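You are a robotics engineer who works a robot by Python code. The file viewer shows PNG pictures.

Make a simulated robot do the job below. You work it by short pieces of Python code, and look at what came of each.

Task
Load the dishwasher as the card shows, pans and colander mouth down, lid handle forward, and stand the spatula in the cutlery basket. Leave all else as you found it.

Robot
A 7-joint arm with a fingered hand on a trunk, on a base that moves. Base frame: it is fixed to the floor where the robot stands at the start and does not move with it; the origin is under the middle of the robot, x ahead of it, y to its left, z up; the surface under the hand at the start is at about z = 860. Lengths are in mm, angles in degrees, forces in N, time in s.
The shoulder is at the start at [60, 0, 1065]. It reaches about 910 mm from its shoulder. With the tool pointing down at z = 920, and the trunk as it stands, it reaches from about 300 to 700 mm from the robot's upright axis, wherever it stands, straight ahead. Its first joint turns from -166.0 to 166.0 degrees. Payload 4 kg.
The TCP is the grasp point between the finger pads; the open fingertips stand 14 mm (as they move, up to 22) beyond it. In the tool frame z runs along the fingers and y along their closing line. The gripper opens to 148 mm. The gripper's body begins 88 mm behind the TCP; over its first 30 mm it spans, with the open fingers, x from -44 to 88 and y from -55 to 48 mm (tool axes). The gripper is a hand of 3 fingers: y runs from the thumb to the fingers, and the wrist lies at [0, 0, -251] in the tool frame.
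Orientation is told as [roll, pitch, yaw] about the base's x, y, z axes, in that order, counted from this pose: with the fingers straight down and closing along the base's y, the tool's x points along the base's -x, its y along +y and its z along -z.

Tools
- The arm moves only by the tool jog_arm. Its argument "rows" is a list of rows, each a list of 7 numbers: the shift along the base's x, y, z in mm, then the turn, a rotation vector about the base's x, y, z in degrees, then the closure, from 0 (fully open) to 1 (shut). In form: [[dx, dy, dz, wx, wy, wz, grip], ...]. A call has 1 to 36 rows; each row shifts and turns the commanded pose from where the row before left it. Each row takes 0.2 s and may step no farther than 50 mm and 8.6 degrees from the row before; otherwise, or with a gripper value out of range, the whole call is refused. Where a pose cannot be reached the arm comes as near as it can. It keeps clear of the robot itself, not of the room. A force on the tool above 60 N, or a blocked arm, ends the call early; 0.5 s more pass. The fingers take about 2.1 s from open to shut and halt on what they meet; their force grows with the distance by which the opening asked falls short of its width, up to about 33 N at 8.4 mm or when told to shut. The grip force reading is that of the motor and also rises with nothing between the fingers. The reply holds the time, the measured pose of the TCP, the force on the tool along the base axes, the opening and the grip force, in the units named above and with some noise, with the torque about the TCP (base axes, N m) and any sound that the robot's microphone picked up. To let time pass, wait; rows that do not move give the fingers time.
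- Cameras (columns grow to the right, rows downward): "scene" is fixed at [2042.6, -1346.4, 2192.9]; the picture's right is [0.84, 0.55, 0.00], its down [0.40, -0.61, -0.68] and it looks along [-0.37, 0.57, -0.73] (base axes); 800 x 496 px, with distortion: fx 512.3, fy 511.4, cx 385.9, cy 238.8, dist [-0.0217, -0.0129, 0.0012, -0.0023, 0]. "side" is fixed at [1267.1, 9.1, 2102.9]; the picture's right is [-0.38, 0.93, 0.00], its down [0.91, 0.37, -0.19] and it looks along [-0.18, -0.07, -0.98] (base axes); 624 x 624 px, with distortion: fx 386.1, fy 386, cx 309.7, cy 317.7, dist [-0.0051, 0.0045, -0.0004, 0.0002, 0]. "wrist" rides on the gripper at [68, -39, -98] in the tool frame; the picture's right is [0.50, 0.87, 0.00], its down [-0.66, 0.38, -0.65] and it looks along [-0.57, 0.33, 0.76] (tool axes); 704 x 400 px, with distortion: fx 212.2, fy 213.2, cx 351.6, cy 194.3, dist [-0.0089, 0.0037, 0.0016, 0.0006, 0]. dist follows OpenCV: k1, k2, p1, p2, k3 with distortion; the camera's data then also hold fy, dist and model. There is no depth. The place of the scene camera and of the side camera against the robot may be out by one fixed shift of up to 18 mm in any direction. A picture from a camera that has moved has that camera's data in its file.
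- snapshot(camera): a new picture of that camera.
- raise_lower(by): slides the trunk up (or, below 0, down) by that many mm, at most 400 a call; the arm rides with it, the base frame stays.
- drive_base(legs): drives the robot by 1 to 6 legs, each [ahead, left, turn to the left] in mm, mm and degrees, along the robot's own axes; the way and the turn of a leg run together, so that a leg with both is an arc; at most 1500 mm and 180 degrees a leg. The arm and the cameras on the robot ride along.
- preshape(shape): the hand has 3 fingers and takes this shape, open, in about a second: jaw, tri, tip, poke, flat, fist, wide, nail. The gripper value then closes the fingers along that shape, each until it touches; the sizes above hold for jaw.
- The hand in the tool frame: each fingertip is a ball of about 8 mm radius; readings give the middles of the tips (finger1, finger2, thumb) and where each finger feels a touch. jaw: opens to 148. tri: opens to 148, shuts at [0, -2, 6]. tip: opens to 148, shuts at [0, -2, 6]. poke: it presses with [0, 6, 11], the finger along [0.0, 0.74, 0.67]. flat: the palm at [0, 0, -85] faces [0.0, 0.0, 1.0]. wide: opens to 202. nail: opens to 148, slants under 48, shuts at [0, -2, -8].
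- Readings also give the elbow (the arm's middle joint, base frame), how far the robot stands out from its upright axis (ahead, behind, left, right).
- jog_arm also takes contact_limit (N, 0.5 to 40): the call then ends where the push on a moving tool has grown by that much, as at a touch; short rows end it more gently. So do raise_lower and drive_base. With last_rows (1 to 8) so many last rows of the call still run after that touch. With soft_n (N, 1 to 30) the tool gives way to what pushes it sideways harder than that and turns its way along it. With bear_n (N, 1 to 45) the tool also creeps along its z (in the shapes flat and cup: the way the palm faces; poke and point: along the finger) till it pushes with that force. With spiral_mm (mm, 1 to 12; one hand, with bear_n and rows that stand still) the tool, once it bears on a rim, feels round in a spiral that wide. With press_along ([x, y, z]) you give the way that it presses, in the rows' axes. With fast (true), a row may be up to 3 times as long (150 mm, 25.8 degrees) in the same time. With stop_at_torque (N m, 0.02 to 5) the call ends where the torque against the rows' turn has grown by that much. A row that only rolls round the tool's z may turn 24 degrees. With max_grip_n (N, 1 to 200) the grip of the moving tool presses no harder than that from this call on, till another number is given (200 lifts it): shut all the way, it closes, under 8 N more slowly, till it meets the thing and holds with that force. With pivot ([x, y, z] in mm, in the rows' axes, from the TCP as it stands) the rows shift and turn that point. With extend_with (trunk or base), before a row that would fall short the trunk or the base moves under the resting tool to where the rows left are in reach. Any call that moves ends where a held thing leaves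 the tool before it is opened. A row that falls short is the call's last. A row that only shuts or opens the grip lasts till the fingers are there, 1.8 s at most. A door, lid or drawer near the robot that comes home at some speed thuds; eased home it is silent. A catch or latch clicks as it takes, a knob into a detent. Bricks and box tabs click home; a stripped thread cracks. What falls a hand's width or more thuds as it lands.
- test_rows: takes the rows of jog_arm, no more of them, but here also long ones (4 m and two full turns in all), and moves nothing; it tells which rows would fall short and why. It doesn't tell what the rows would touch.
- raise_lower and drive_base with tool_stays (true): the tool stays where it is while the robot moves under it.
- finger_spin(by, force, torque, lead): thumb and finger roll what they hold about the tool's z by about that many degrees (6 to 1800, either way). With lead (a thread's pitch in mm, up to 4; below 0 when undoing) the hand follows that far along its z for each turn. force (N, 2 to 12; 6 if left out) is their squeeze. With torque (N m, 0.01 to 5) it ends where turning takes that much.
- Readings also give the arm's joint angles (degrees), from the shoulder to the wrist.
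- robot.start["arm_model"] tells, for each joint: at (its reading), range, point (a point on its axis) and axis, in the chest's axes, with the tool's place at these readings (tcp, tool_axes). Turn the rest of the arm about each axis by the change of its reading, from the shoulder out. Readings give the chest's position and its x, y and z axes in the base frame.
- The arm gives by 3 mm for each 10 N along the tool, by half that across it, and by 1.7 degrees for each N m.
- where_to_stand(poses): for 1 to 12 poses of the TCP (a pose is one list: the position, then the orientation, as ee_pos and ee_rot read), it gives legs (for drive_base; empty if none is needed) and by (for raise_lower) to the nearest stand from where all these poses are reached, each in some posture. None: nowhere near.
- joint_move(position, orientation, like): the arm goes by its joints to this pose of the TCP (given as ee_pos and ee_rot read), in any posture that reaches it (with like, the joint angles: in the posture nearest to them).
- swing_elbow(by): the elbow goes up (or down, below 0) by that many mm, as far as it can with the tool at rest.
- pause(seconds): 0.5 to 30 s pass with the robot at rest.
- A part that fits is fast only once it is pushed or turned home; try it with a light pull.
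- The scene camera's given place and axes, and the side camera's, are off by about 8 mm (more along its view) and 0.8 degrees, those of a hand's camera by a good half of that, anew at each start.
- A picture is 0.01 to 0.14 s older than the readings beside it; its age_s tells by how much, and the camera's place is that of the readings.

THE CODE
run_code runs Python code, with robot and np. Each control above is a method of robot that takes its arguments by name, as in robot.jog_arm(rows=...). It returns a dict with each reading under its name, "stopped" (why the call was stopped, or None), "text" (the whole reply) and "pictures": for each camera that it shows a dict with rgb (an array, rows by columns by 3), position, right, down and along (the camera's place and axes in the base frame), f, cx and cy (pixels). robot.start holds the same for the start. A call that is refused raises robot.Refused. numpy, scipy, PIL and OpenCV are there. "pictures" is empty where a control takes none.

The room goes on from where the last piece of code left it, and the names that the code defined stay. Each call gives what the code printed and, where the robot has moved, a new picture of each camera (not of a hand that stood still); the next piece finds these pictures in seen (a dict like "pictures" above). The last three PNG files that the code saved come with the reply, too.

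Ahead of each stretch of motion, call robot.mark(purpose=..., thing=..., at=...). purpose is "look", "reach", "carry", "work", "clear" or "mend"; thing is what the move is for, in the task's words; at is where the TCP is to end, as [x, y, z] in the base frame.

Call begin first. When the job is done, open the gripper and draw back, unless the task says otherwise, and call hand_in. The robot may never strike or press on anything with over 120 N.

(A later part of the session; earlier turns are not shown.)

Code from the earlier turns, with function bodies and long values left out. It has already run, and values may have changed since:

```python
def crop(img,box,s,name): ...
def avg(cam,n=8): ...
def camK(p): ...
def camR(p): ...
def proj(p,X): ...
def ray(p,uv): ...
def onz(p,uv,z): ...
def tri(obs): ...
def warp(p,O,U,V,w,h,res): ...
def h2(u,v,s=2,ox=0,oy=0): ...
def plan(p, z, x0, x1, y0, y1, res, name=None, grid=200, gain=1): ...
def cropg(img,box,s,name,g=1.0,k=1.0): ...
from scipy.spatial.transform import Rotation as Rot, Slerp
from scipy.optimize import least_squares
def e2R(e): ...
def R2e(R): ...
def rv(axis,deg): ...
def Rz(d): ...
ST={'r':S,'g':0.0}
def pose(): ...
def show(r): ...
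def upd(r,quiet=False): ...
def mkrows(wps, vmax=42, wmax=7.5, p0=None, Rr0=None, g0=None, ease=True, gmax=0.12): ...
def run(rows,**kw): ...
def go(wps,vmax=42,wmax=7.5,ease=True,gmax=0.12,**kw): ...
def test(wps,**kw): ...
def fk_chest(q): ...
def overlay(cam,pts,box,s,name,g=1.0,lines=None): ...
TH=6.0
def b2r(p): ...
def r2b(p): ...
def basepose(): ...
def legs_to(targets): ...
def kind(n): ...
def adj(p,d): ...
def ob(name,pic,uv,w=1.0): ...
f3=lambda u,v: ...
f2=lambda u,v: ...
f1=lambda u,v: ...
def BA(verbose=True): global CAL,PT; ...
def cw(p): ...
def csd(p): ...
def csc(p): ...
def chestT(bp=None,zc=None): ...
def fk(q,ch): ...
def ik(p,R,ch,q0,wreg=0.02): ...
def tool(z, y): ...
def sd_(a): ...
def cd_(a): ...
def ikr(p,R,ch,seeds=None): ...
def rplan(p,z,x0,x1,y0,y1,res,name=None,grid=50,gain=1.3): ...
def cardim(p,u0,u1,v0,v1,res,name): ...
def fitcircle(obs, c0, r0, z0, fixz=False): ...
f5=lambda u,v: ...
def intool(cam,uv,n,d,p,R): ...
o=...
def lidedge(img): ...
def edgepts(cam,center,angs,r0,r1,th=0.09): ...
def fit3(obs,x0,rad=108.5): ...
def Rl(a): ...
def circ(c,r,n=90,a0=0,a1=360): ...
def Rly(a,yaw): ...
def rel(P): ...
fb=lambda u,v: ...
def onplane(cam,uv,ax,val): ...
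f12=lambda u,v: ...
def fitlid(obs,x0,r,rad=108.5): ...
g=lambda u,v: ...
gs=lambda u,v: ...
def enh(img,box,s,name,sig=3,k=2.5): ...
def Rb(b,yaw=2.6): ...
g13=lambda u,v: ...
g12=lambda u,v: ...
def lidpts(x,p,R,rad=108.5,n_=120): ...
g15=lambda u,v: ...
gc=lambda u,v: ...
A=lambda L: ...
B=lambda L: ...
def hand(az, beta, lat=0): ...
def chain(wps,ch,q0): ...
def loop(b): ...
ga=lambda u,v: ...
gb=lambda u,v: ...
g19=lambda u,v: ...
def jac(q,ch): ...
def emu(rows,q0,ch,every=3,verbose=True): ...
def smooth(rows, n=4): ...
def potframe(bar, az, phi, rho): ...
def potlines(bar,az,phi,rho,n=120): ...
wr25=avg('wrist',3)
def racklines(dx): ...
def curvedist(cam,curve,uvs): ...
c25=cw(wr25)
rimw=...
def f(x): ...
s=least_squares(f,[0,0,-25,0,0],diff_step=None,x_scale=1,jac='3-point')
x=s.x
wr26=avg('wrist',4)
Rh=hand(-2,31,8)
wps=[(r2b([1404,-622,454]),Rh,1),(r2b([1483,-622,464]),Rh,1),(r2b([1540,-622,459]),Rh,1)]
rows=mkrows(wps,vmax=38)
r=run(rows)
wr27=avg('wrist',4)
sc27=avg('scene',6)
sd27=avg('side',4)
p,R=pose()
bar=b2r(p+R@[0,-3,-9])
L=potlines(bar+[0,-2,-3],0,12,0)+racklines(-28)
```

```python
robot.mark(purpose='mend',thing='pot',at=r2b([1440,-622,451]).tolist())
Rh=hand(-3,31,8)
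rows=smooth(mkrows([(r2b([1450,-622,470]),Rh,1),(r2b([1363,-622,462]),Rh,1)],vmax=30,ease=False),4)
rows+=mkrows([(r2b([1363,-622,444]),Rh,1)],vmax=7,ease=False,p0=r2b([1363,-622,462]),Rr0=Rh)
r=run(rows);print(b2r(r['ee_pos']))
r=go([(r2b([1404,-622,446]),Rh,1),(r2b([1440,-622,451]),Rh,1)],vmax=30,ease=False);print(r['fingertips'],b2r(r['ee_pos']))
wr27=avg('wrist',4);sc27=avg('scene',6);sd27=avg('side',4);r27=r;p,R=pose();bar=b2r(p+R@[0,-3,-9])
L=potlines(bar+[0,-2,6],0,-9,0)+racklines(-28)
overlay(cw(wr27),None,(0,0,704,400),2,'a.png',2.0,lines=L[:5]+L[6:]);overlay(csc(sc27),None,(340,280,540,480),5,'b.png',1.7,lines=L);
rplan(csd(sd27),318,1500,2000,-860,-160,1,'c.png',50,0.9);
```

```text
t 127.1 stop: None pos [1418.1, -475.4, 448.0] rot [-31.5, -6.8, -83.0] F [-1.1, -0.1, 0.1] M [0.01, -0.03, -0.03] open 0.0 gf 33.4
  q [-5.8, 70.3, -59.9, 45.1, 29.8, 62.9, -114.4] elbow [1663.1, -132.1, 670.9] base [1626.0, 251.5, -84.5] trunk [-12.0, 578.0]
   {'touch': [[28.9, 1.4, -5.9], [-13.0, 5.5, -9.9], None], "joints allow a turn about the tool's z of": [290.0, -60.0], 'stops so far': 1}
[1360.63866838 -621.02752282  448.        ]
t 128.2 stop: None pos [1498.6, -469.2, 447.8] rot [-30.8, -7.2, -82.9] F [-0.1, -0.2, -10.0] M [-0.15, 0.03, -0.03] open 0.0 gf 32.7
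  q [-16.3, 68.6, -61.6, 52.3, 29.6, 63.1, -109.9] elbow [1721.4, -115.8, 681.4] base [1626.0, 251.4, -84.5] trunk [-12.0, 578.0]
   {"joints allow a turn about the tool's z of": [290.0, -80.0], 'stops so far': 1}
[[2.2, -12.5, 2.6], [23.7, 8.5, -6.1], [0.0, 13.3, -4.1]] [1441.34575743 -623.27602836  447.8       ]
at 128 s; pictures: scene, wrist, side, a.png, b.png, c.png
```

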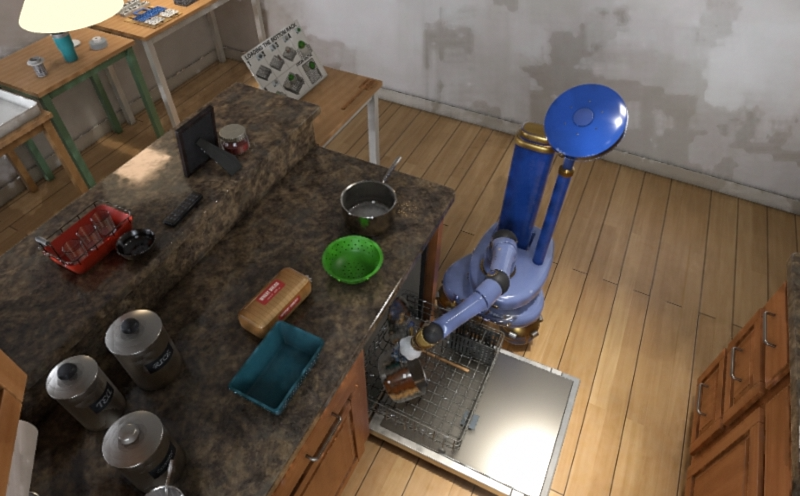

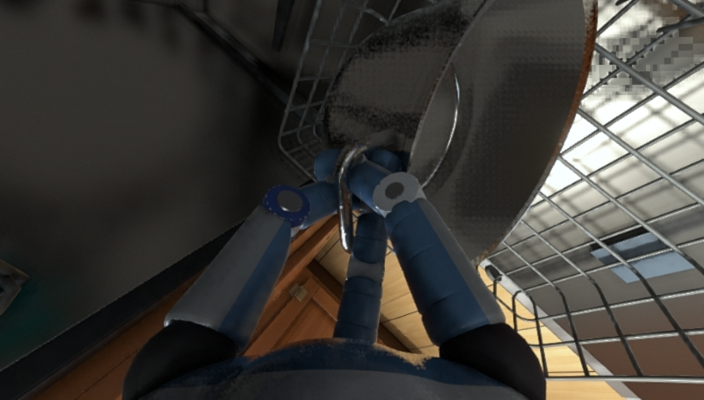

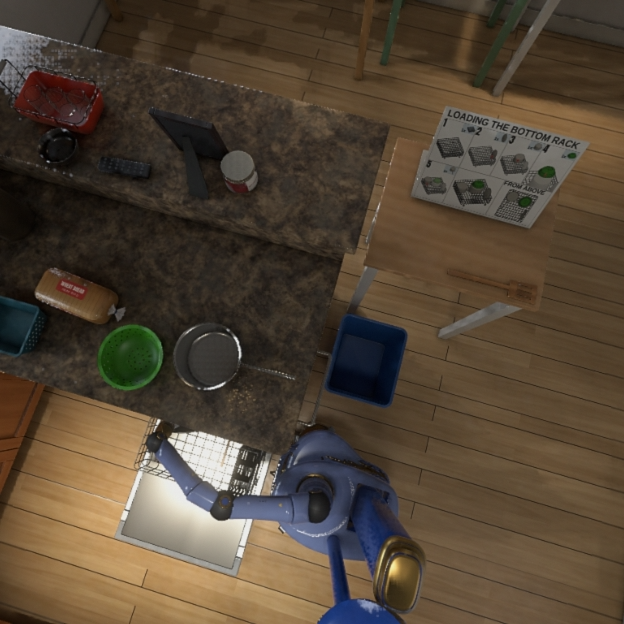

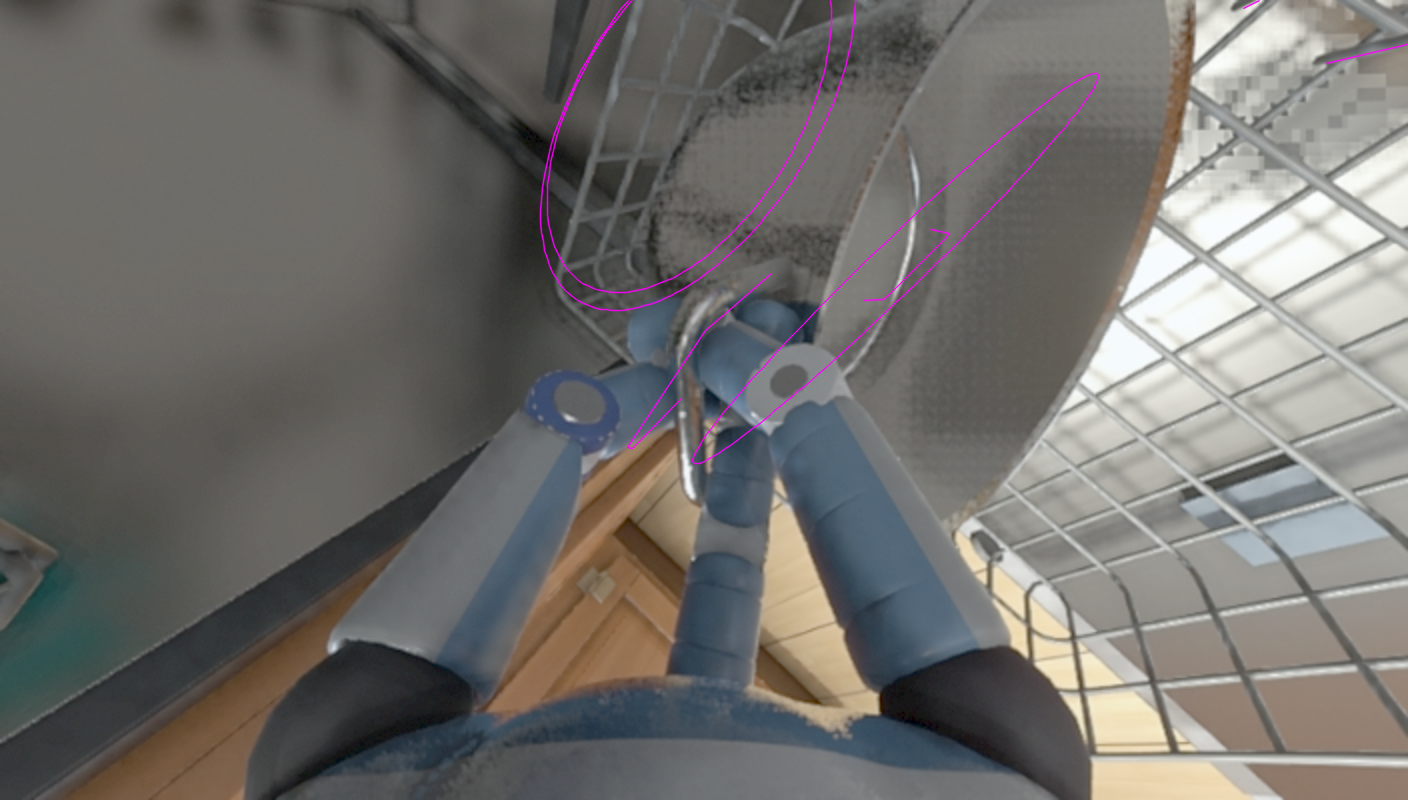

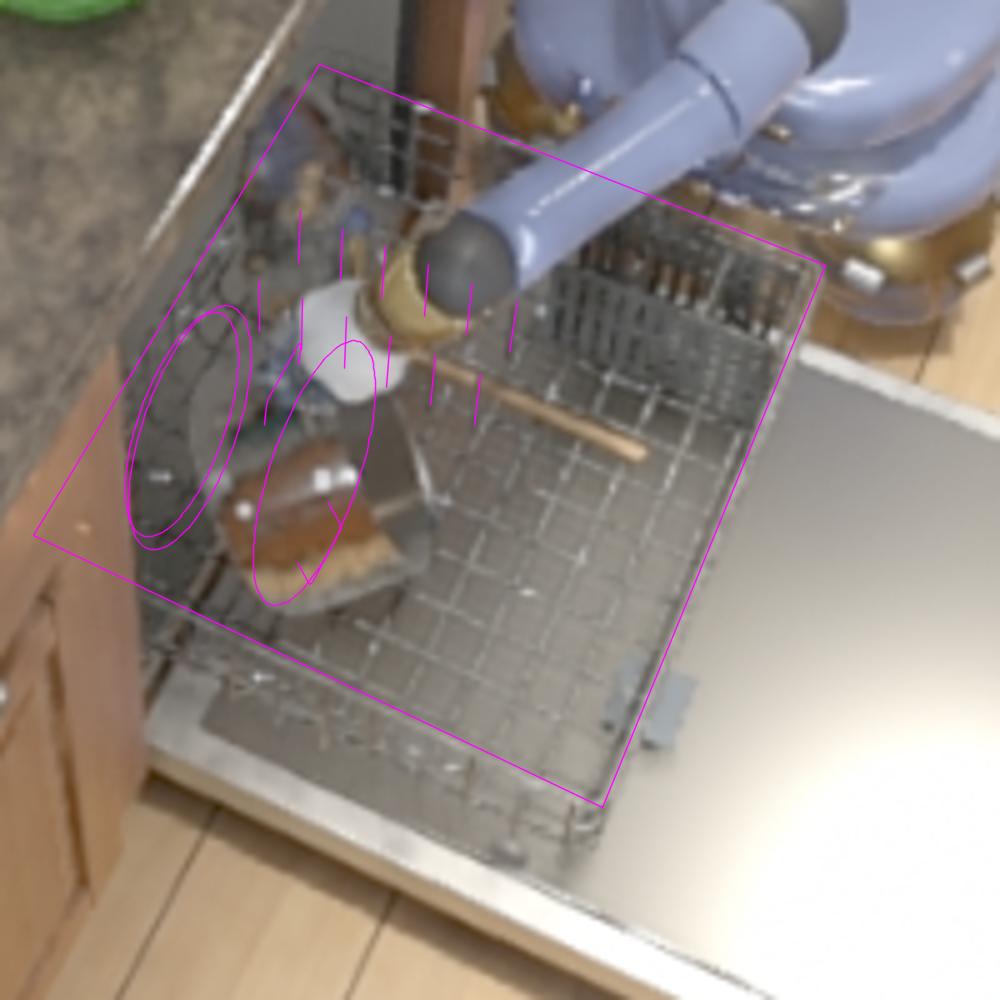

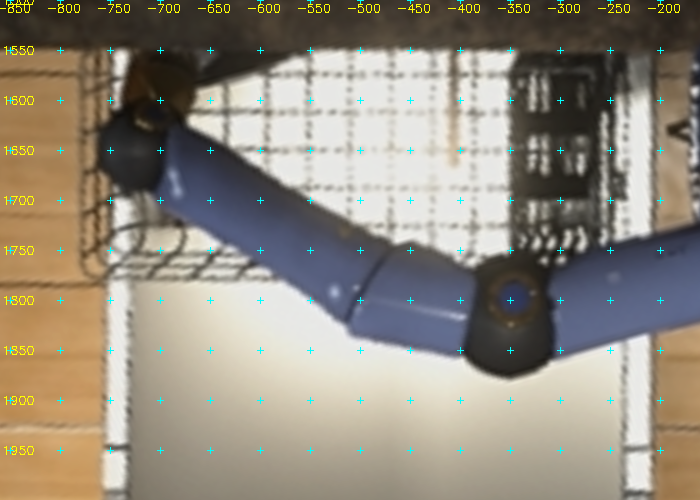

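```python
import inspect
W=avg('wrist',6);SD=avg('side',8);SC=avg('scene',8)
w=cw(W);sd=csd(SD);sc=csc(SC)
cropg(W['rgb'],(0,0,704,400),2,'a.png',g=1.4)
print(proj(sd,r2b([[1441,-623,300]])),proj(sc,r2b([[1441,-623,300]])))
u=proj(sd,r2b([[1500,-560,300]])).ravel()
cropg(SD['rgb'],(int(u[0]-90),int(u[1]-90),int(u[0]+90),int(u[1]+90)),5,'b.png',g=1.5)
u=proj(sc,r2b([[1500,-560,300]])).ravel()
cropg(SC['rgb'],(int(u[0]-100),int(u[1]-90),int(u[0]+100),int(u[1]+90)),5,'c.png',g=1.5)
```

```text
[[192.28305236 402.18008733]] [[395.45024313 374.19858569]]
at 128 s; pictures: a.png, b.png, c.png
```

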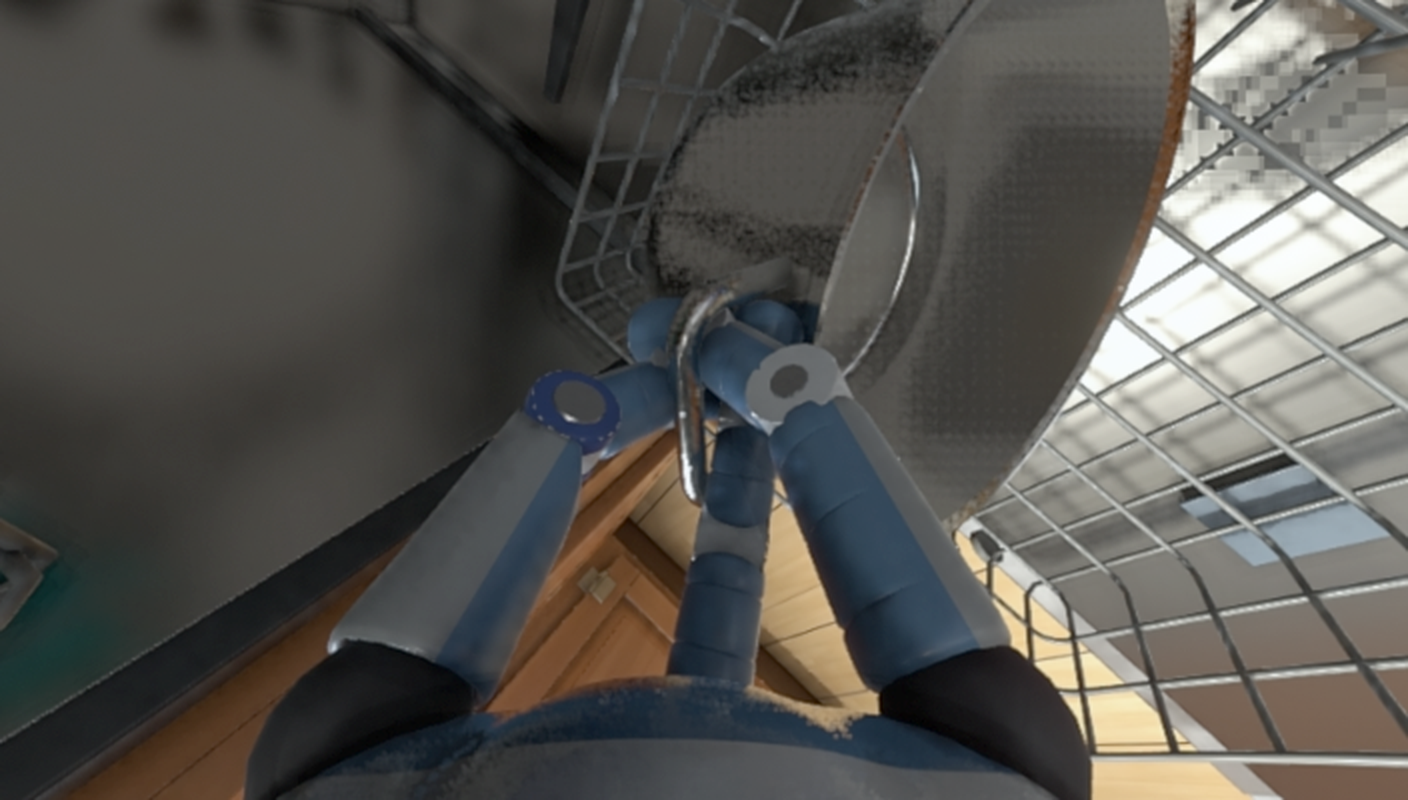

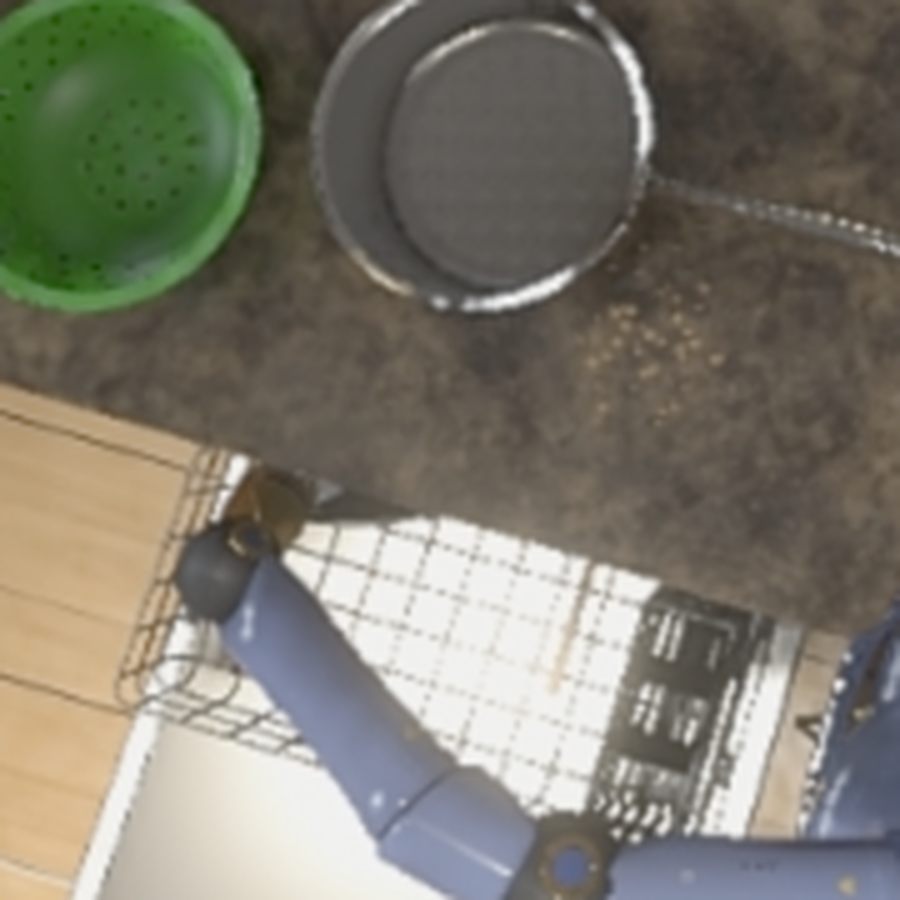

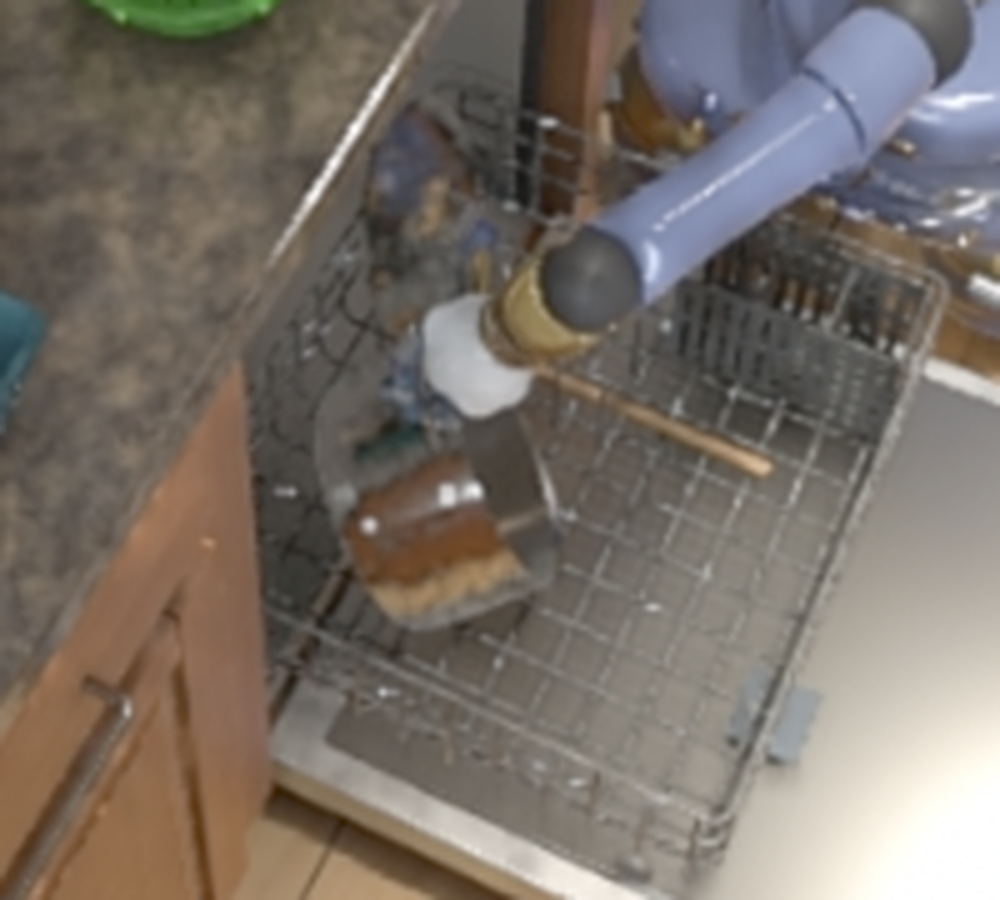

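```python
import datetime; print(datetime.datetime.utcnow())
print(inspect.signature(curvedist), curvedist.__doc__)
p,R=pose(); print(b2r(p))
rim=np.array([(970,0),(935,62),(895,130),(865,190),(840,260),(822,330),(1193,0),(1188,100),(1170,200),(1130,295),(1085,375),(1040,440),(1000,490)])/2-0.25
base=np.array([(900,2),(830,25),(770,55),(715,95),(675,150),(652,210),(652,250)])/2-0.25
from scipy.optimize import least_squares
def d2curve(cam,uv,L):
    u=proj(cam,L);u=u[np.isfinite(u).all(1)]
    return np.min(np.linalg.norm(uv[:,None]-u[None],axis=2),1)
barp=np.array([(688,345),(686,400),(690,470)])/2-0.25
def res(x):
    L=potlines(x[:3],x[3],x[4],x[5],n=1500)
    lp=L[3]; seg=np.linspace(lp[2],lp[3],200)
    return np.r_[d2curve(w,rim,L[0]),0.5*d2curve(w,base,L[1]),0.5*d2curve(w,barp,seg),(x[:3]-b2r(p))/20]
s=least_squares(res,np.r_[b2r(p)+[5,0,10],38,-26,0],diff_step=None,x_scale=1,jac='3-point',loss='soft_l1')
for it in range(3):
    from scipy.optimize import minimize
    o=minimize(lambda x:np.sum(res(x)**2),s.x if it==0 else o.x,method='Powell')
print(o.x.round(1),o.fun)
x=o.x;L=potlines(x[:3],x[3],x[4],x[5])
overlay(w,None,(0,0,704,400),2,'a.png',g=1.4,lines=L+racklines(-28))
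overlay(sc,None,(320,300,500,460),5,'b.png',g=1.5,lines=L+racklines(-28))
cropg(W['rgb'],(540,20,704,220),6,'c.png',g=0.8)
```

```text
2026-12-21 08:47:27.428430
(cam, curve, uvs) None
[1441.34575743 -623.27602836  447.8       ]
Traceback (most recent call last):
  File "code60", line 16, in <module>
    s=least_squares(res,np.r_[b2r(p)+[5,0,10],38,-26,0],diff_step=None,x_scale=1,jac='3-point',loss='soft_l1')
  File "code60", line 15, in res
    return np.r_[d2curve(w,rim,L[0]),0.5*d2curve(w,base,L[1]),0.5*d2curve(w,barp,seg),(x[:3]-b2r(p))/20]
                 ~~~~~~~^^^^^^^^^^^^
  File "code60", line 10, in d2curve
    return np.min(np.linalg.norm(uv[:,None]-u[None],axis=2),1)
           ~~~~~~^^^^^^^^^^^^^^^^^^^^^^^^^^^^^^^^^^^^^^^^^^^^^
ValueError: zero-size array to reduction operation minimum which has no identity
at 128 s; pictures: none, as the robot has not moved
```

```python
def d2curve(cam,uv,L):
    u=proj(cam,L);u=u[np.isfinite(u).all(1)]
    if len(u)<2: return np.full(len(uv),100.)
    a=u[:-1];b=u[1:];d=b-a;t=np.clip(((uv[:,None]-a[None])*d[None]).sum(2)/np.maximum((d*d).sum(1),1e-9)[None],0,1)
    return np.min(np.linalg.norm(uv[:,None]-(a[None]+t[...,None]*d[None]),axis=2),1)
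def res(x):
    L=potlines(x[:3],x[3],x[4],x[5],n=200)
    lp=L[3]; seg=np.linspace(lp[2],lp[3],20)
    return np.r_[d2curve(w,rim,L[0]),0.5*d2curve(w,base,L[1]),0.5*d2curve(w,barp,seg),(x[:3]-b2r(p))/20]
from scipy.optimize import minimize
x=np.r_[b2r(p)+[5,0,10],38,-26,0]
for it in range(4):
    o=minimize(lambda d:np.sum(res(x+d)**2),np.zeros(6),method='Nelder-Mead',options=dict(initial_simplex=np.r_[np.zeros((1,6)),4*np.eye(6)],maxfev=1500));x=x+o.x
print(x.round(1),o.fun)
L=potlines(x[:3],x[3],x[4],x[5])
overlay(w,None,(0,0,704,400),2,'a.png',g=1.4,lines=L+racklines(-28))
overlay(sc,None,(320,300,500,460),5,'b.png',g=1.5,lines=L+racklines(-28))
cropg(W['rgb'],(540,20,704,220),6,'c.png',g=0.8)
```

```text
[1457.8 -622.3  463.7   35.4  -28.5   -1.9] 350.1836575704485
at 128 s; pictures: a.png, b.png, c.png
```

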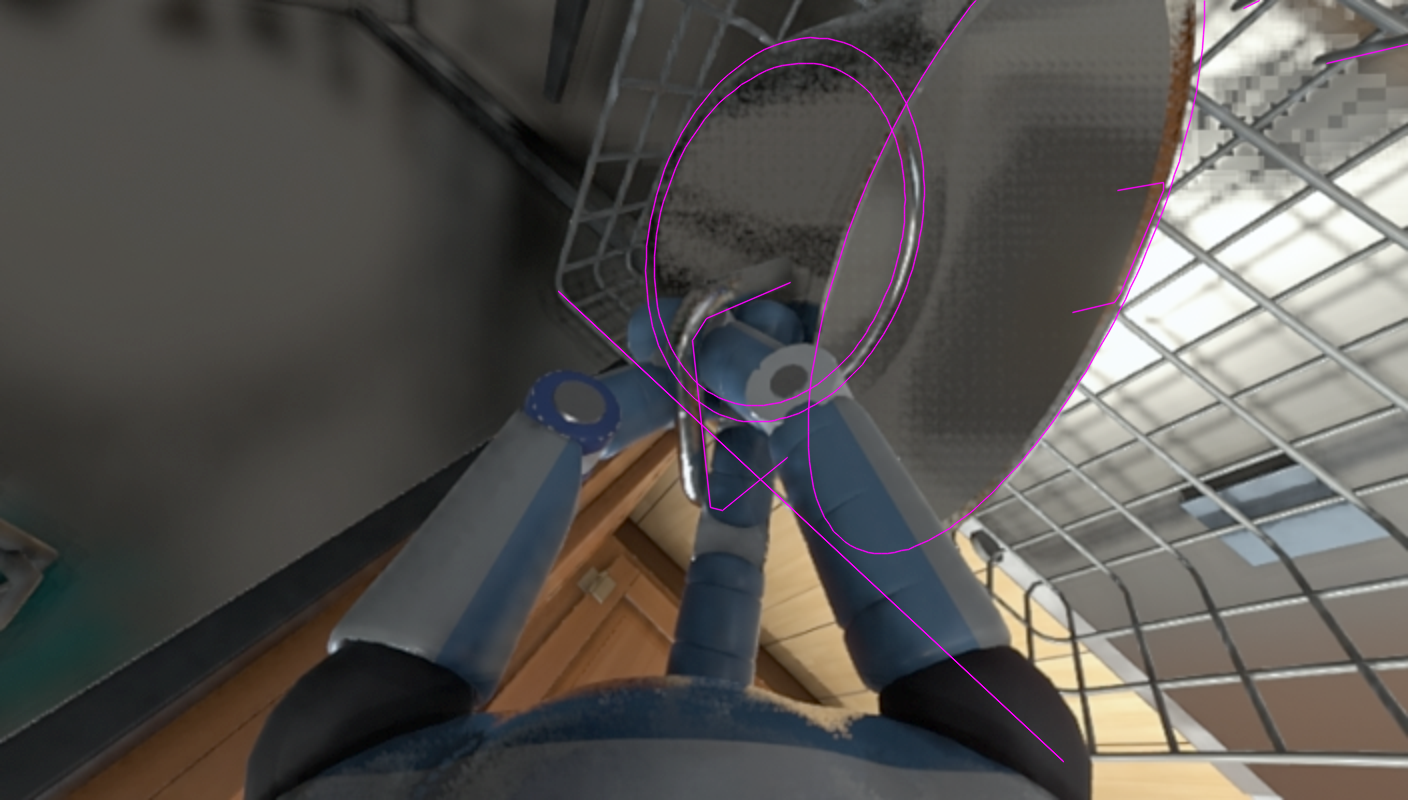

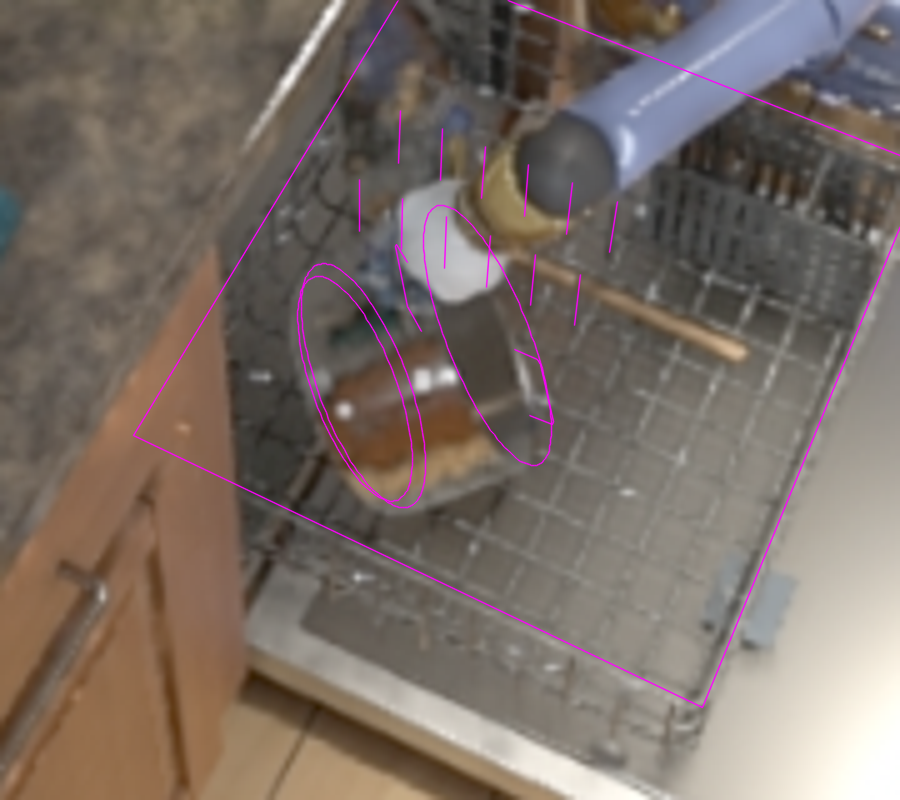

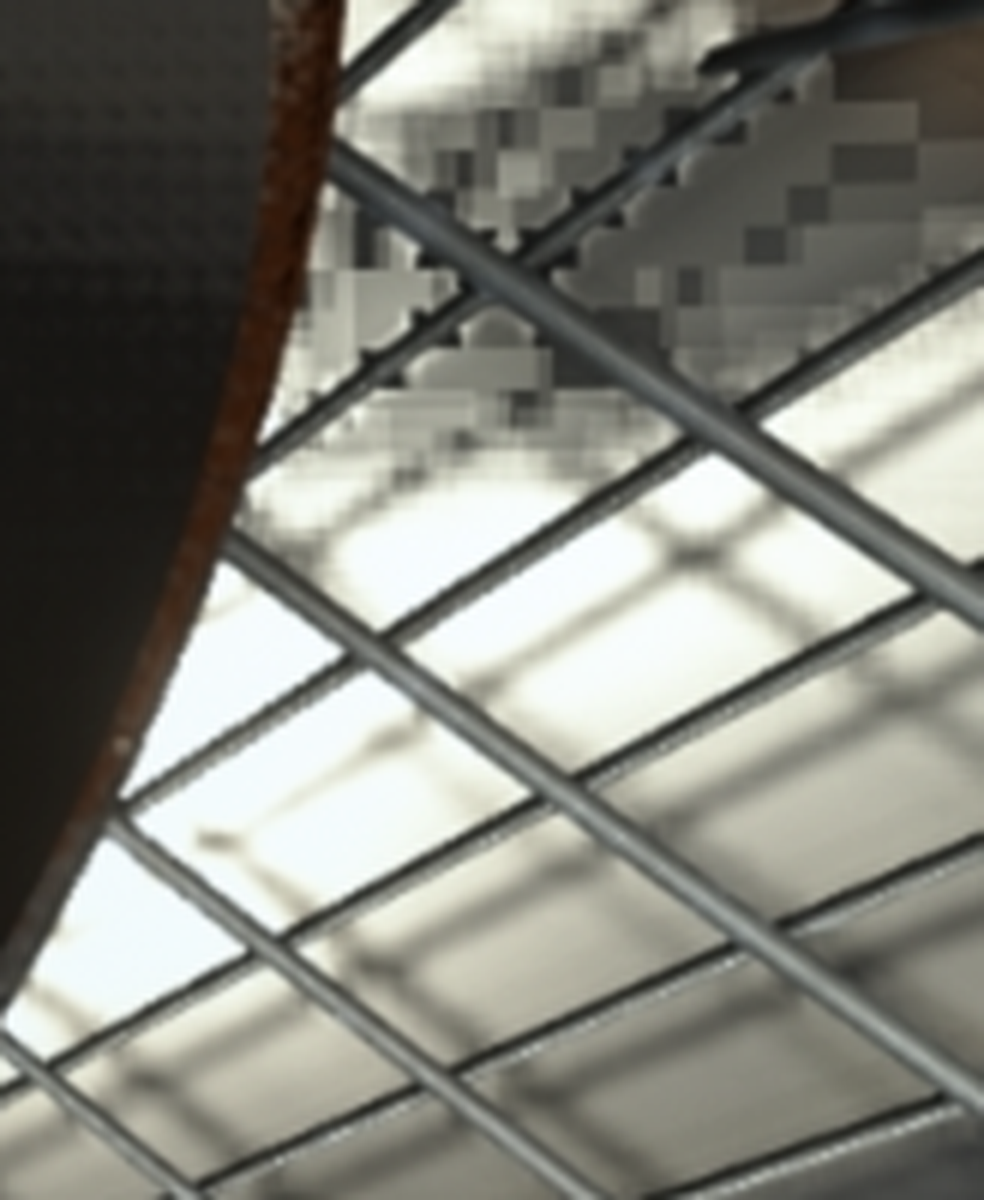

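```python
def potsegs():
    # body coords (h,m,t); segments with radius
    S=[]
    a=np.linspace(0,2*np.pi,41)
    for r,m,rad in((106,8,2),(87,-98,14)):
        P=np.c_[r*np.cos(a),np.full(41,m),r*np.sin(a)]
        S+=[(P[i],P[i+1],rad) for i in range(40)]
    P=np.array([[-100,-7,-30],[-127,-1,-30],[-133,0,-27],[-135,0,-22],[-135,0,0],[-135,0,22],[-133,0,-27*-1],[-127,-1,30],[-100,-7,30]],float)
    S+=[(P[i],P[i+1],4) for i in range(len(P)-1)]
    return np.array([s[0] for s in S]),np.array([s[1] for s in S]),np.array([s[2] for s in S],float)
SA,SB,SR=potsegs()
def simpot(path,bar0,az0,phi0,mu=0.4,grid=True,stop=38,slack=10,Rk=2.0,xstop=28,wall=True,dt=0.001,tf=0.02,T=None,haz=None,log=0.1,rho0=0):
    # path: function t-> hook point (room mm). returns log
    M=0.98;Ib=np.diag([0.0052,0.0075,0.0052])
    c,h,m,t=potframe(bar0,az0,phi0,rho0);Rm=np.c_[h,m,t];Rm=Rot.from_matrix(Rm).as_matrix();G=np.array([0,-66.,0]);x=c+Rm@G
    v=np.zeros(3);om=np.zeros(3);rx=0.;rv=0.;br={};out=[];n=int(T/dt);k=15.;cd=0.03
    hp=path(0)
    for it in range(n):
        tt=it*dt;A=x+(SA-G)@Rm.T;B=x+(SB-G)@Rm.T;F=np.array([0,0,-M*9.81]);Tq=np.zeros(3);C=[]
        low=np.where(np.minimum(A[:,2],B[:,2])-SR<203)[0]
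        if grid:
            for ax,o0,sp,zz in((1,-397.,43.5,200.5),(0,1356.+rx,40.,197.5)):
                best={}
                for i in low:
                    a=A[i][[ax,2]];b=B[i][[ax,2]];kk=round(((a[0]+b[0])/2-o0)/sp);q=np.array([o0+kk*sp,zz]);d=b-a;s=min(1,max(0,((q-a)@d)/(d@d+1e-9)));e=a+s*d-q;dist=np.hypot(*e);pen=SR[i]+1.5-dist
                    key=(ax,kk,min(i//40,2))
                    if pen>0 and pen>best.get(key,(0,))[0]:
                        nn=np.zeros(3);nn[[ax,2]]=e/dist;best[key]=(pen,A[i]+s*(B[i]-A[i])-nn*SR[i],nn)
                C+=[(kk,)+vv for kk,vv in best.items()]
        else:
            for i in low:
                pen=202-(A[i,2]-SR[i])
                if pen>0: C.append((('p',i),pen,A[i]-[0,0,SR[i]],np.array([0,0,1.])))
        if wall:
            for i in np.where((A[:,1]-SR<-767)&(A[:,2]<318))[0]:
                C.append((('w',i),-767-(A[i,1]-SR[i]),A[i]-[0,SR[i],0],np.array([0,1.,0])))
            Xs=x[0]+np.arange(-140,141,4.);P=np.c_[Xs,np.full(len(Xs),-768.),np.full(len(Xs),318.)];Q=(P-x)@Rm+G
            rr=np.hypot(Q[:,0],Q[:,2]);e0=np.maximum(rr-87,0);e1=np.maximum(-98-Q[:,1],0);dd=np.hypot(e0,e1)-14+np.where(Q[:,1]>10,100,0);j=np.argmin(dd)
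            if dd[j]<2.5:
                nb=np.array([Q[j,0]/rr[j]*e0[j],-e1[j],Q[j,2]/rr[j]*e0[j]]);nb/=np.linalg.norm(nb)+1e-9;C.append((('r',),2.5-dd[j],P[j],-Rm@nb))
        nb_={};Fr=0.
        for key,pen,pt,nn in C:
            r=pt-x;vp=v+np.cross(om,r)-[rv,0,0];vn=vp@nn;N=max(0,k*pen-cd*vn);vt=vp-vn*nn
            b=br.get(key,np.zeros(3));b=b-(b@nn)*nn+vt*dt;ft=-8*b-0.02*vt;nf=np.linalg.norm(ft)
            if nf>mu*N: ft*=mu*N/nf;b=-ft/8
            nb_[key]=b;f=N*nn+ft;F+=f;Tq+=np.cross(r,f)/1000;Fr-=f[0]
        br=nb_
        r=Rm@(np.array([135,0,0.])-G);U=x+r;hn=path(tt);hv=(hn-hp)/dt;hp=hn;e=U-hn;ev=v+np.cross(om,r)-hv
        e2=e.copy();act=np.ones(3)
        if e[2]>0:
            e2[2]=max(0,e[2]-slack);act[2]=e[2]>slack
        fh=-3*e2-0.03*ev*act;F+=fh;Tq+=np.cross(r,fh)/1000
        no=np.linalg.norm(om);Tq-=om*min(tf/(no+1e-9),0.5)
        if stop:
            ha=0 if haz is None else haz(tt);tx=np.array([-sd_(ha),cd_(ha),0]);ax_=np.cross(Rm[:,2],tx);ang=np.degrees(np.arcsin(min(1,np.linalg.norm(ax_))))
            if ang>stop: ax_/=np.linalg.norm(ax_);Tq+=ax_*(0.04*(ang-stop)-0.05*(om@ax_))
        v+=F/M*1000*dt;Iw=Rm@Ib@Rm.T;om+=np.linalg.solve(Iw,Tq-np.cross(om,Iw@om))*dt;x=x+v*dt;Rm=Rot.from_rotvec(om*dt).as_matrix()@Rm
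        Fr-=0.005*rv+(20*(rx-xstop)+0.05*rv if rx>xstop else 0)
        if abs(rv)>1e-6 or abs(Fr)>Rk:
            nv=rv+(Fr-Rk*np.sign(rv if abs(rv)>1e-6 else Fr))/3*1000*dt;rv=0 if nv*rv<0 else nv;rx+=rv*dt
        if it%int(log/dt)==0 or it==n-1:
            Lc=x+Rm@(np.array([-135,0,0.])-G)
            out.append(np.r_[tt,U,Lc,-np.degrees(np.arcsin(Rm[2,1])),np.degrees(np.arctan2(-Rm[0,2],Rm[1,2])),np.degrees(np.arcsin(Rm[2,2])),-fh,rx])
    return np.array(out)
def lagpath(ts,P,lag=0.12):
    tt=np.arange(0,ts[-1]+2,0.002);X=np.stack([np.interp(tt,ts,np.array(P,float)[:,i]) for i in range(3)],1)
    from scipy.signal import lfilter
    a=0.002/(lag/2)
    for _ in range(2): X=lfilter([a],[1,a-1],X-X[0],axis=0)+X[0]
    return lambda t: X[min(int(t/0.002),len(X)-2)]+(t/0.002-int(t/0.002))*(X[min(int(t/0.002),len(X)-2)+1]-X[min(int(t/0.002),len(X)-2)])
np.set_printoptions(linewidth=200,suppress=True)
import time
pa=lagpath([0,0.3,0.9,1.5,1.8,2.1],[[1374,-620,470],[1374,-620,470],[1374,-620,454],[1374,-620,454],[1415,-620,456],[1451,-620,461]])
print('t U L phi baraz barroll F rack')
for mu in (0.25,0.5,0.9):
  for grid in (True,False):
    t0=time.time();o=simpot(pa,[1374,-620,467],0,-26,mu=mu,grid=grid,T=2.8,log=0.3)
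    print(mu,grid,round(time.time()-t0,1));print(o[[4,6,7,-1]].round(1))
```

```text
t U L phi baraz barroll F rack
0.25 True 3.0
[[   1.2 1373.9 -620.1  457.5 1492.6 -620.   215.   -26.1   -0.     0.    -0.4   -0.2    0.     0. ]
 [   1.8 1398.4 -620.1  457.9 1494.1 -619.8  205.4  -20.7    0.1    0.    -4.4   -0.2   -0.     0. ]
 [   2.1 1436.6 -620.1  457.8 1533.8 -619.3  205.8  -21.1    1.1   -0.2   -1.5   -0.2   -4.4    4.9]
 [   2.8 1451.  -620.   458.1 1565.2 -619.1  213.5  -25.     1.6   -0.6   -0.1   -0.1   -8.7    5.3]]
0.25 False 2.3
[[   1.2 1373.9 -620.   457.8 1492.6 -620.   215.3  -26.1   -0.     0.    -0.4    0.     0.     0. ]
 [   1.8 1398.4 -620.   458.3 1494.1 -620.   205.8  -20.7   -0.     0.    -4.4    0.     0.     0. ]
 [   2.1 1436.4 -620.   458.2 1532.7 -620.   205.9  -20.9   -0.     0.    -1.9    0.    -3.2    5.2]
 [   2.8 1450.9 -620.   458.3 1549.1 -620.   206.8  -21.3   -0.     0.    -0.4    0.    -8.     6.2]]
0.5 True 2.6
[[   1.2 1373.9 -620.1  457.5 1492.6 -620.   215.   -26.1   -0.     0.    -0.4   -0.2    0.     0. ]
 [   1.8 1398.4 -620.1  458.  1493.9 -619.8  205.4  -20.7    0.1    0.    -4.4   -0.2   -0.     0.1]
 [   2.1 1435.8 -620.1  462.2 1519.4 -619.8  205.4  -18.     0.4   -0.1   -3.8   -0.2   -0.    25.3]
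 [   2.8 1449.7 -620.1  463.5 1528.9 -619.5  205.4  -17.     0.8   -0.1   -3.8   -0.2    0.    28.2]]
0.5 False 2.0
[[   1.2 1373.9 -620.   457.8 1492.6 -620.   215.3  -26.1   -0.     0.    -0.4    0.     0.     0. ]
 [   1.8 1398.4 -620.   458.4 1493.7 -620.   205.8  -20.7   -0.     0.    -4.5    0.     0.     0.1]
 [   2.1 1435.8 -620.   462.7 1519.  -620.   205.8  -17.9   -0.     0.    -3.8    0.    -0.    25.2]
 [   2.8 1449.7 -620.   464.1 1528.4 -620.   205.8  -16.9   -0.     0.    -3.8    0.     0.    28.2]]
0.9 True 2.3
[[   1.2 1373.9 -620.1  457.5 1492.6 -620.   215.   -26.1   -0.     0.    -0.4   -0.2    0.     0. ]
 [   1.8 1398.4 -620.1  458.  1493.9 -619.8  205.4  -20.7    0.1    0.    -4.5   -0.2    0.     0.1]
 [   2.1 1435.8 -620.1  462.2 1519.4 -619.8  205.4  -18.     0.3   -0.    -3.8   -0.2   -0.    25.3]
 [   2.8 1449.8 -620.1  465.4 1522.4 -619.8  205.4  -15.6    1.    -0.2   -3.6   -0.2    0.    28.1]]
0.9 False 2.3
[[   1.2 1373.9 -620.   457.8 1492.6 -620.   215.3  -26.1   -0.     0.    -0.4    0.     0.     0. ]
 [   1.8 1398.4 -620.   458.4 1493.7 -620.   205.8  -20.7   -0.     0.    -4.5    0.     0.     0.1]
 [   2.1 1435.8 -620.   462.7 1519.  -620.   205.8  -17.9   -0.     0.    -3.8    0.    -0.    25.2]
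 [   2.8 1449.8 -620.   465.9 1522.  -620.   205.8  -15.5   -0.     0.    -3.6    0.     0.    28.1]]
at 128 s; pictures: none, as the robot has not moved
```

```python
p,R=pose();Rr=Rz(-TH)@R
c,h,m,t=potframe(x[:3],x[3],x[4],x[5]);print('bar in tool',(Rr.T@(x[:3]-b2r(p))).round(1),'t',(Rr.T@t).round(2),'h',(Rr.T@h).round(2),'m',(Rr.T@m).round(2))
# knuckles from picture
camT=dict(position=R.T@(np.array(w['position'])-p))
def toolray(uv): return R.T@(np.array(w['position'])-p),R.T@ray(w,uv)
for name,uv,azi in(('f1',h2(790,380),30),('th',h2(573,403),270)):
    o,d=toolray(uv);e=np.array([cd_(azi),sd_(azi),0]);n=np.array([-sd_(azi),cd_(azi),0]);side=np.sign(o@n)*9
    s=(side-o@n)/(d@n);q=o+s*d;print(name,'r',(q@e).round(1),'z',q[2].round(1))
def hand2(az,beta,lat,roll=30): return hand(az,beta,lat)@Rz(roll)
HK=np.array([8,-3,-17.])
def at_hook(U,R): return r2b(U)-R@HK
print('hook now',b2r(p+R@HK))
wps=[(at_hook([1430,-622,474],hand2(0,50,14,22)),hand2(0,50,14,22),1),(at_hook([1400,-625,482],hand2(0,85,16,30)),hand2(0,85,16,30),1)]
rows=smooth(mkrows(wps,vmax=10,wmax=4,ease=False),3);print(len(rows),robot.test_rows(rows=rows[:36])['text']);q=emu(rows,ST['r']['joint angles'],chestT(),3)
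```

```text
bar in tool [ -1.4   6.1 -22.1] t [ 0.81 -0.56  0.18] h [-0.4  -0.75 -0.52] m [ 0.43  0.35 -0.83]
f1 r 30.3 z -33.7
th r 27.8 z -39.0
hook now [1447.28127828 -613.20062343  462.8085245 ]
17 every row is in reach
fingertips at the last pose, as now bent (base frame): [[1439.0, -482.0, 491.0], [1446.0, -470.0, 463.0], [1452.0, -493.0, 471.0]]
0 [1442. -624.  446.] q [ -17.   69.  -62.   53.   29.   62. -109.] elb [1703. -295.  680.] d 623.0 err 0.0
3 [1433. -630.  454.] q [ -22.   70.  -67.   59.   29.   54. -101.] elb [1731. -291.  674.] d 609.0 err 0.0
6 [1422. -634.  461.] q [-27.  75. -73.  64.  28.  47. -91.] elb [1757. -289.  653.] d 599.0 err 0.0
9 [1411. -636.  468.] q [-30.  82. -80.  66.  26.  42. -83.] elb [1778. -288.  614.] d 593.0 err 0.0
12 [1399. -638.  474.] q [-32.  91. -87.  67.  23.  40. -74.] elb [1787. -286.  564.] d 591.0 err 0.0
15 [1389. -638.  479.] q [-31. 100. -94.  66.  20.  40. -65.] elb [1782. -283.  516.] d 594.0 err 0.0
16 [1388. -638.  480.] q [-31. 101. -95.  66.  20.  40. -64.] elb [1781. -282.  510.] d 594.0 err 0.0
at 128 s; pictures: scene, wrist, side
```

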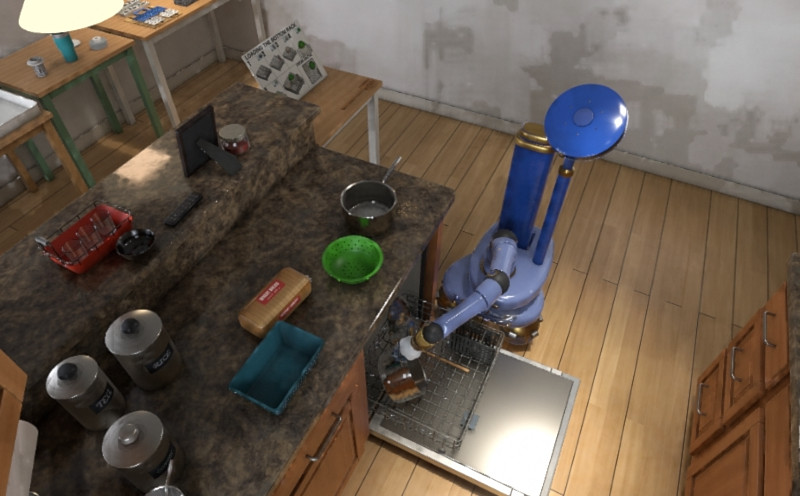

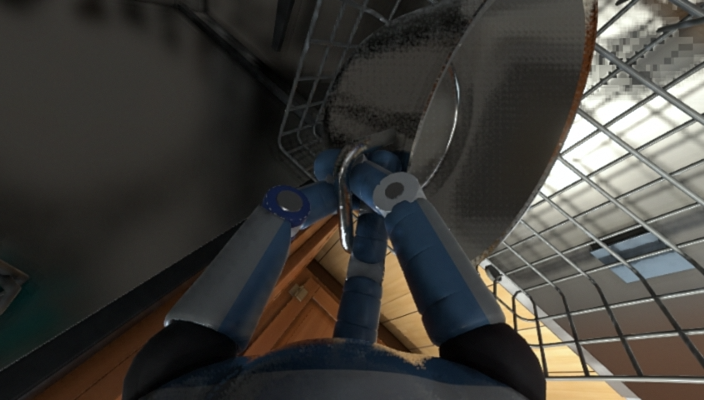

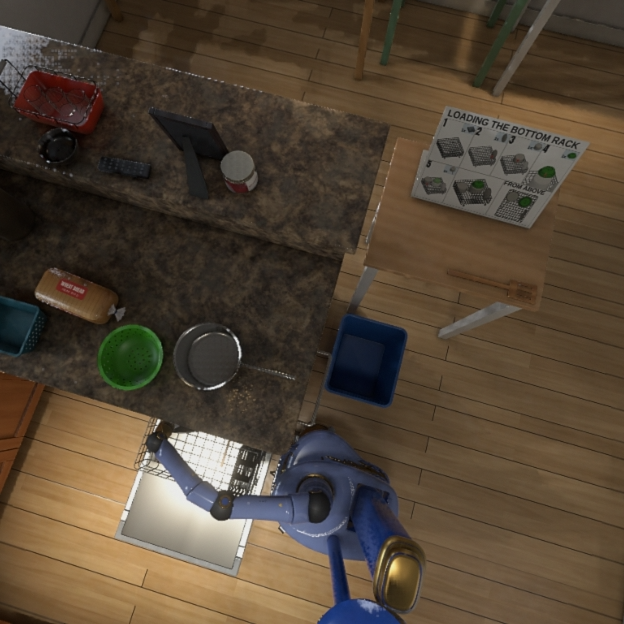

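```python
def hand2(az,beta,lat,roll=35): return hand(az,beta,lat)@Rz(roll)
robot.mark(purpose='mend',thing='pot',at=at_hook([1402,-628,483],hand2(0,78,12)).tolist())
wps=[(at_hook([1432,-620,475],hand2(0,48,10,27)),hand2(0,48,10,27),1),(at_hook([1402,-628,483],hand2(0,78,12)),hand2(0,78,12),1)]
rows=smooth(mkrows(wps,vmax=10,wmax=4.5,ease=False),3)
r=run(rows,stop_at_torque=0.5);print(r['fingertips'],r['moment']);p,R=pose();print('hook',b2r(p+R@HK))
wr28=avg('wrist',4);sc28=avg('scene',6)
L=potlines(b2r(p+R@HK)+[0,-15,0],0,-12,-4)+racklines(-28)
overlay(cw(wr28),None,(0,0,704,400),2,'a.png',1.6,lines=L[:5]+L[6:]);overlay(csc(sc28),None,(320,290,520,470),5,'b.png',1.7,lines=L[:6]);
```

```text
t 131.8 stop: None pos [1445.6, -490.3, 480.2] rot [-75.0, -36.3, -81.1] F [0.7, 0.7, -11.9] M [-0.08, -0.08, -0.01] open 0.0 gf 32.4
  q [-27.9, 96.6, -93.6, 59.0, 23.5, 47.8, -63.4] elbow [1784.0, -105.7, 539.6] base [1626.0, 251.5, -84.5] trunk [-12.0, 578.0]
   {'touch': [[32.9, 16.9, -35.8], None, None], "joints allow a turn about the tool's z of": [250.0, -140.0], 'stops so far': 1}
[[1.0, -13.8, 0.9], [26.0, 8.0, -7.2], [-0.3, 15.0, -3.9]] [-0.08, -0.08, -0.01]
hook [1401.51002086 -627.17496967  481.3453184 ]
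at 132 s; pictures: scene, wrist, side, a.png, b.png
```

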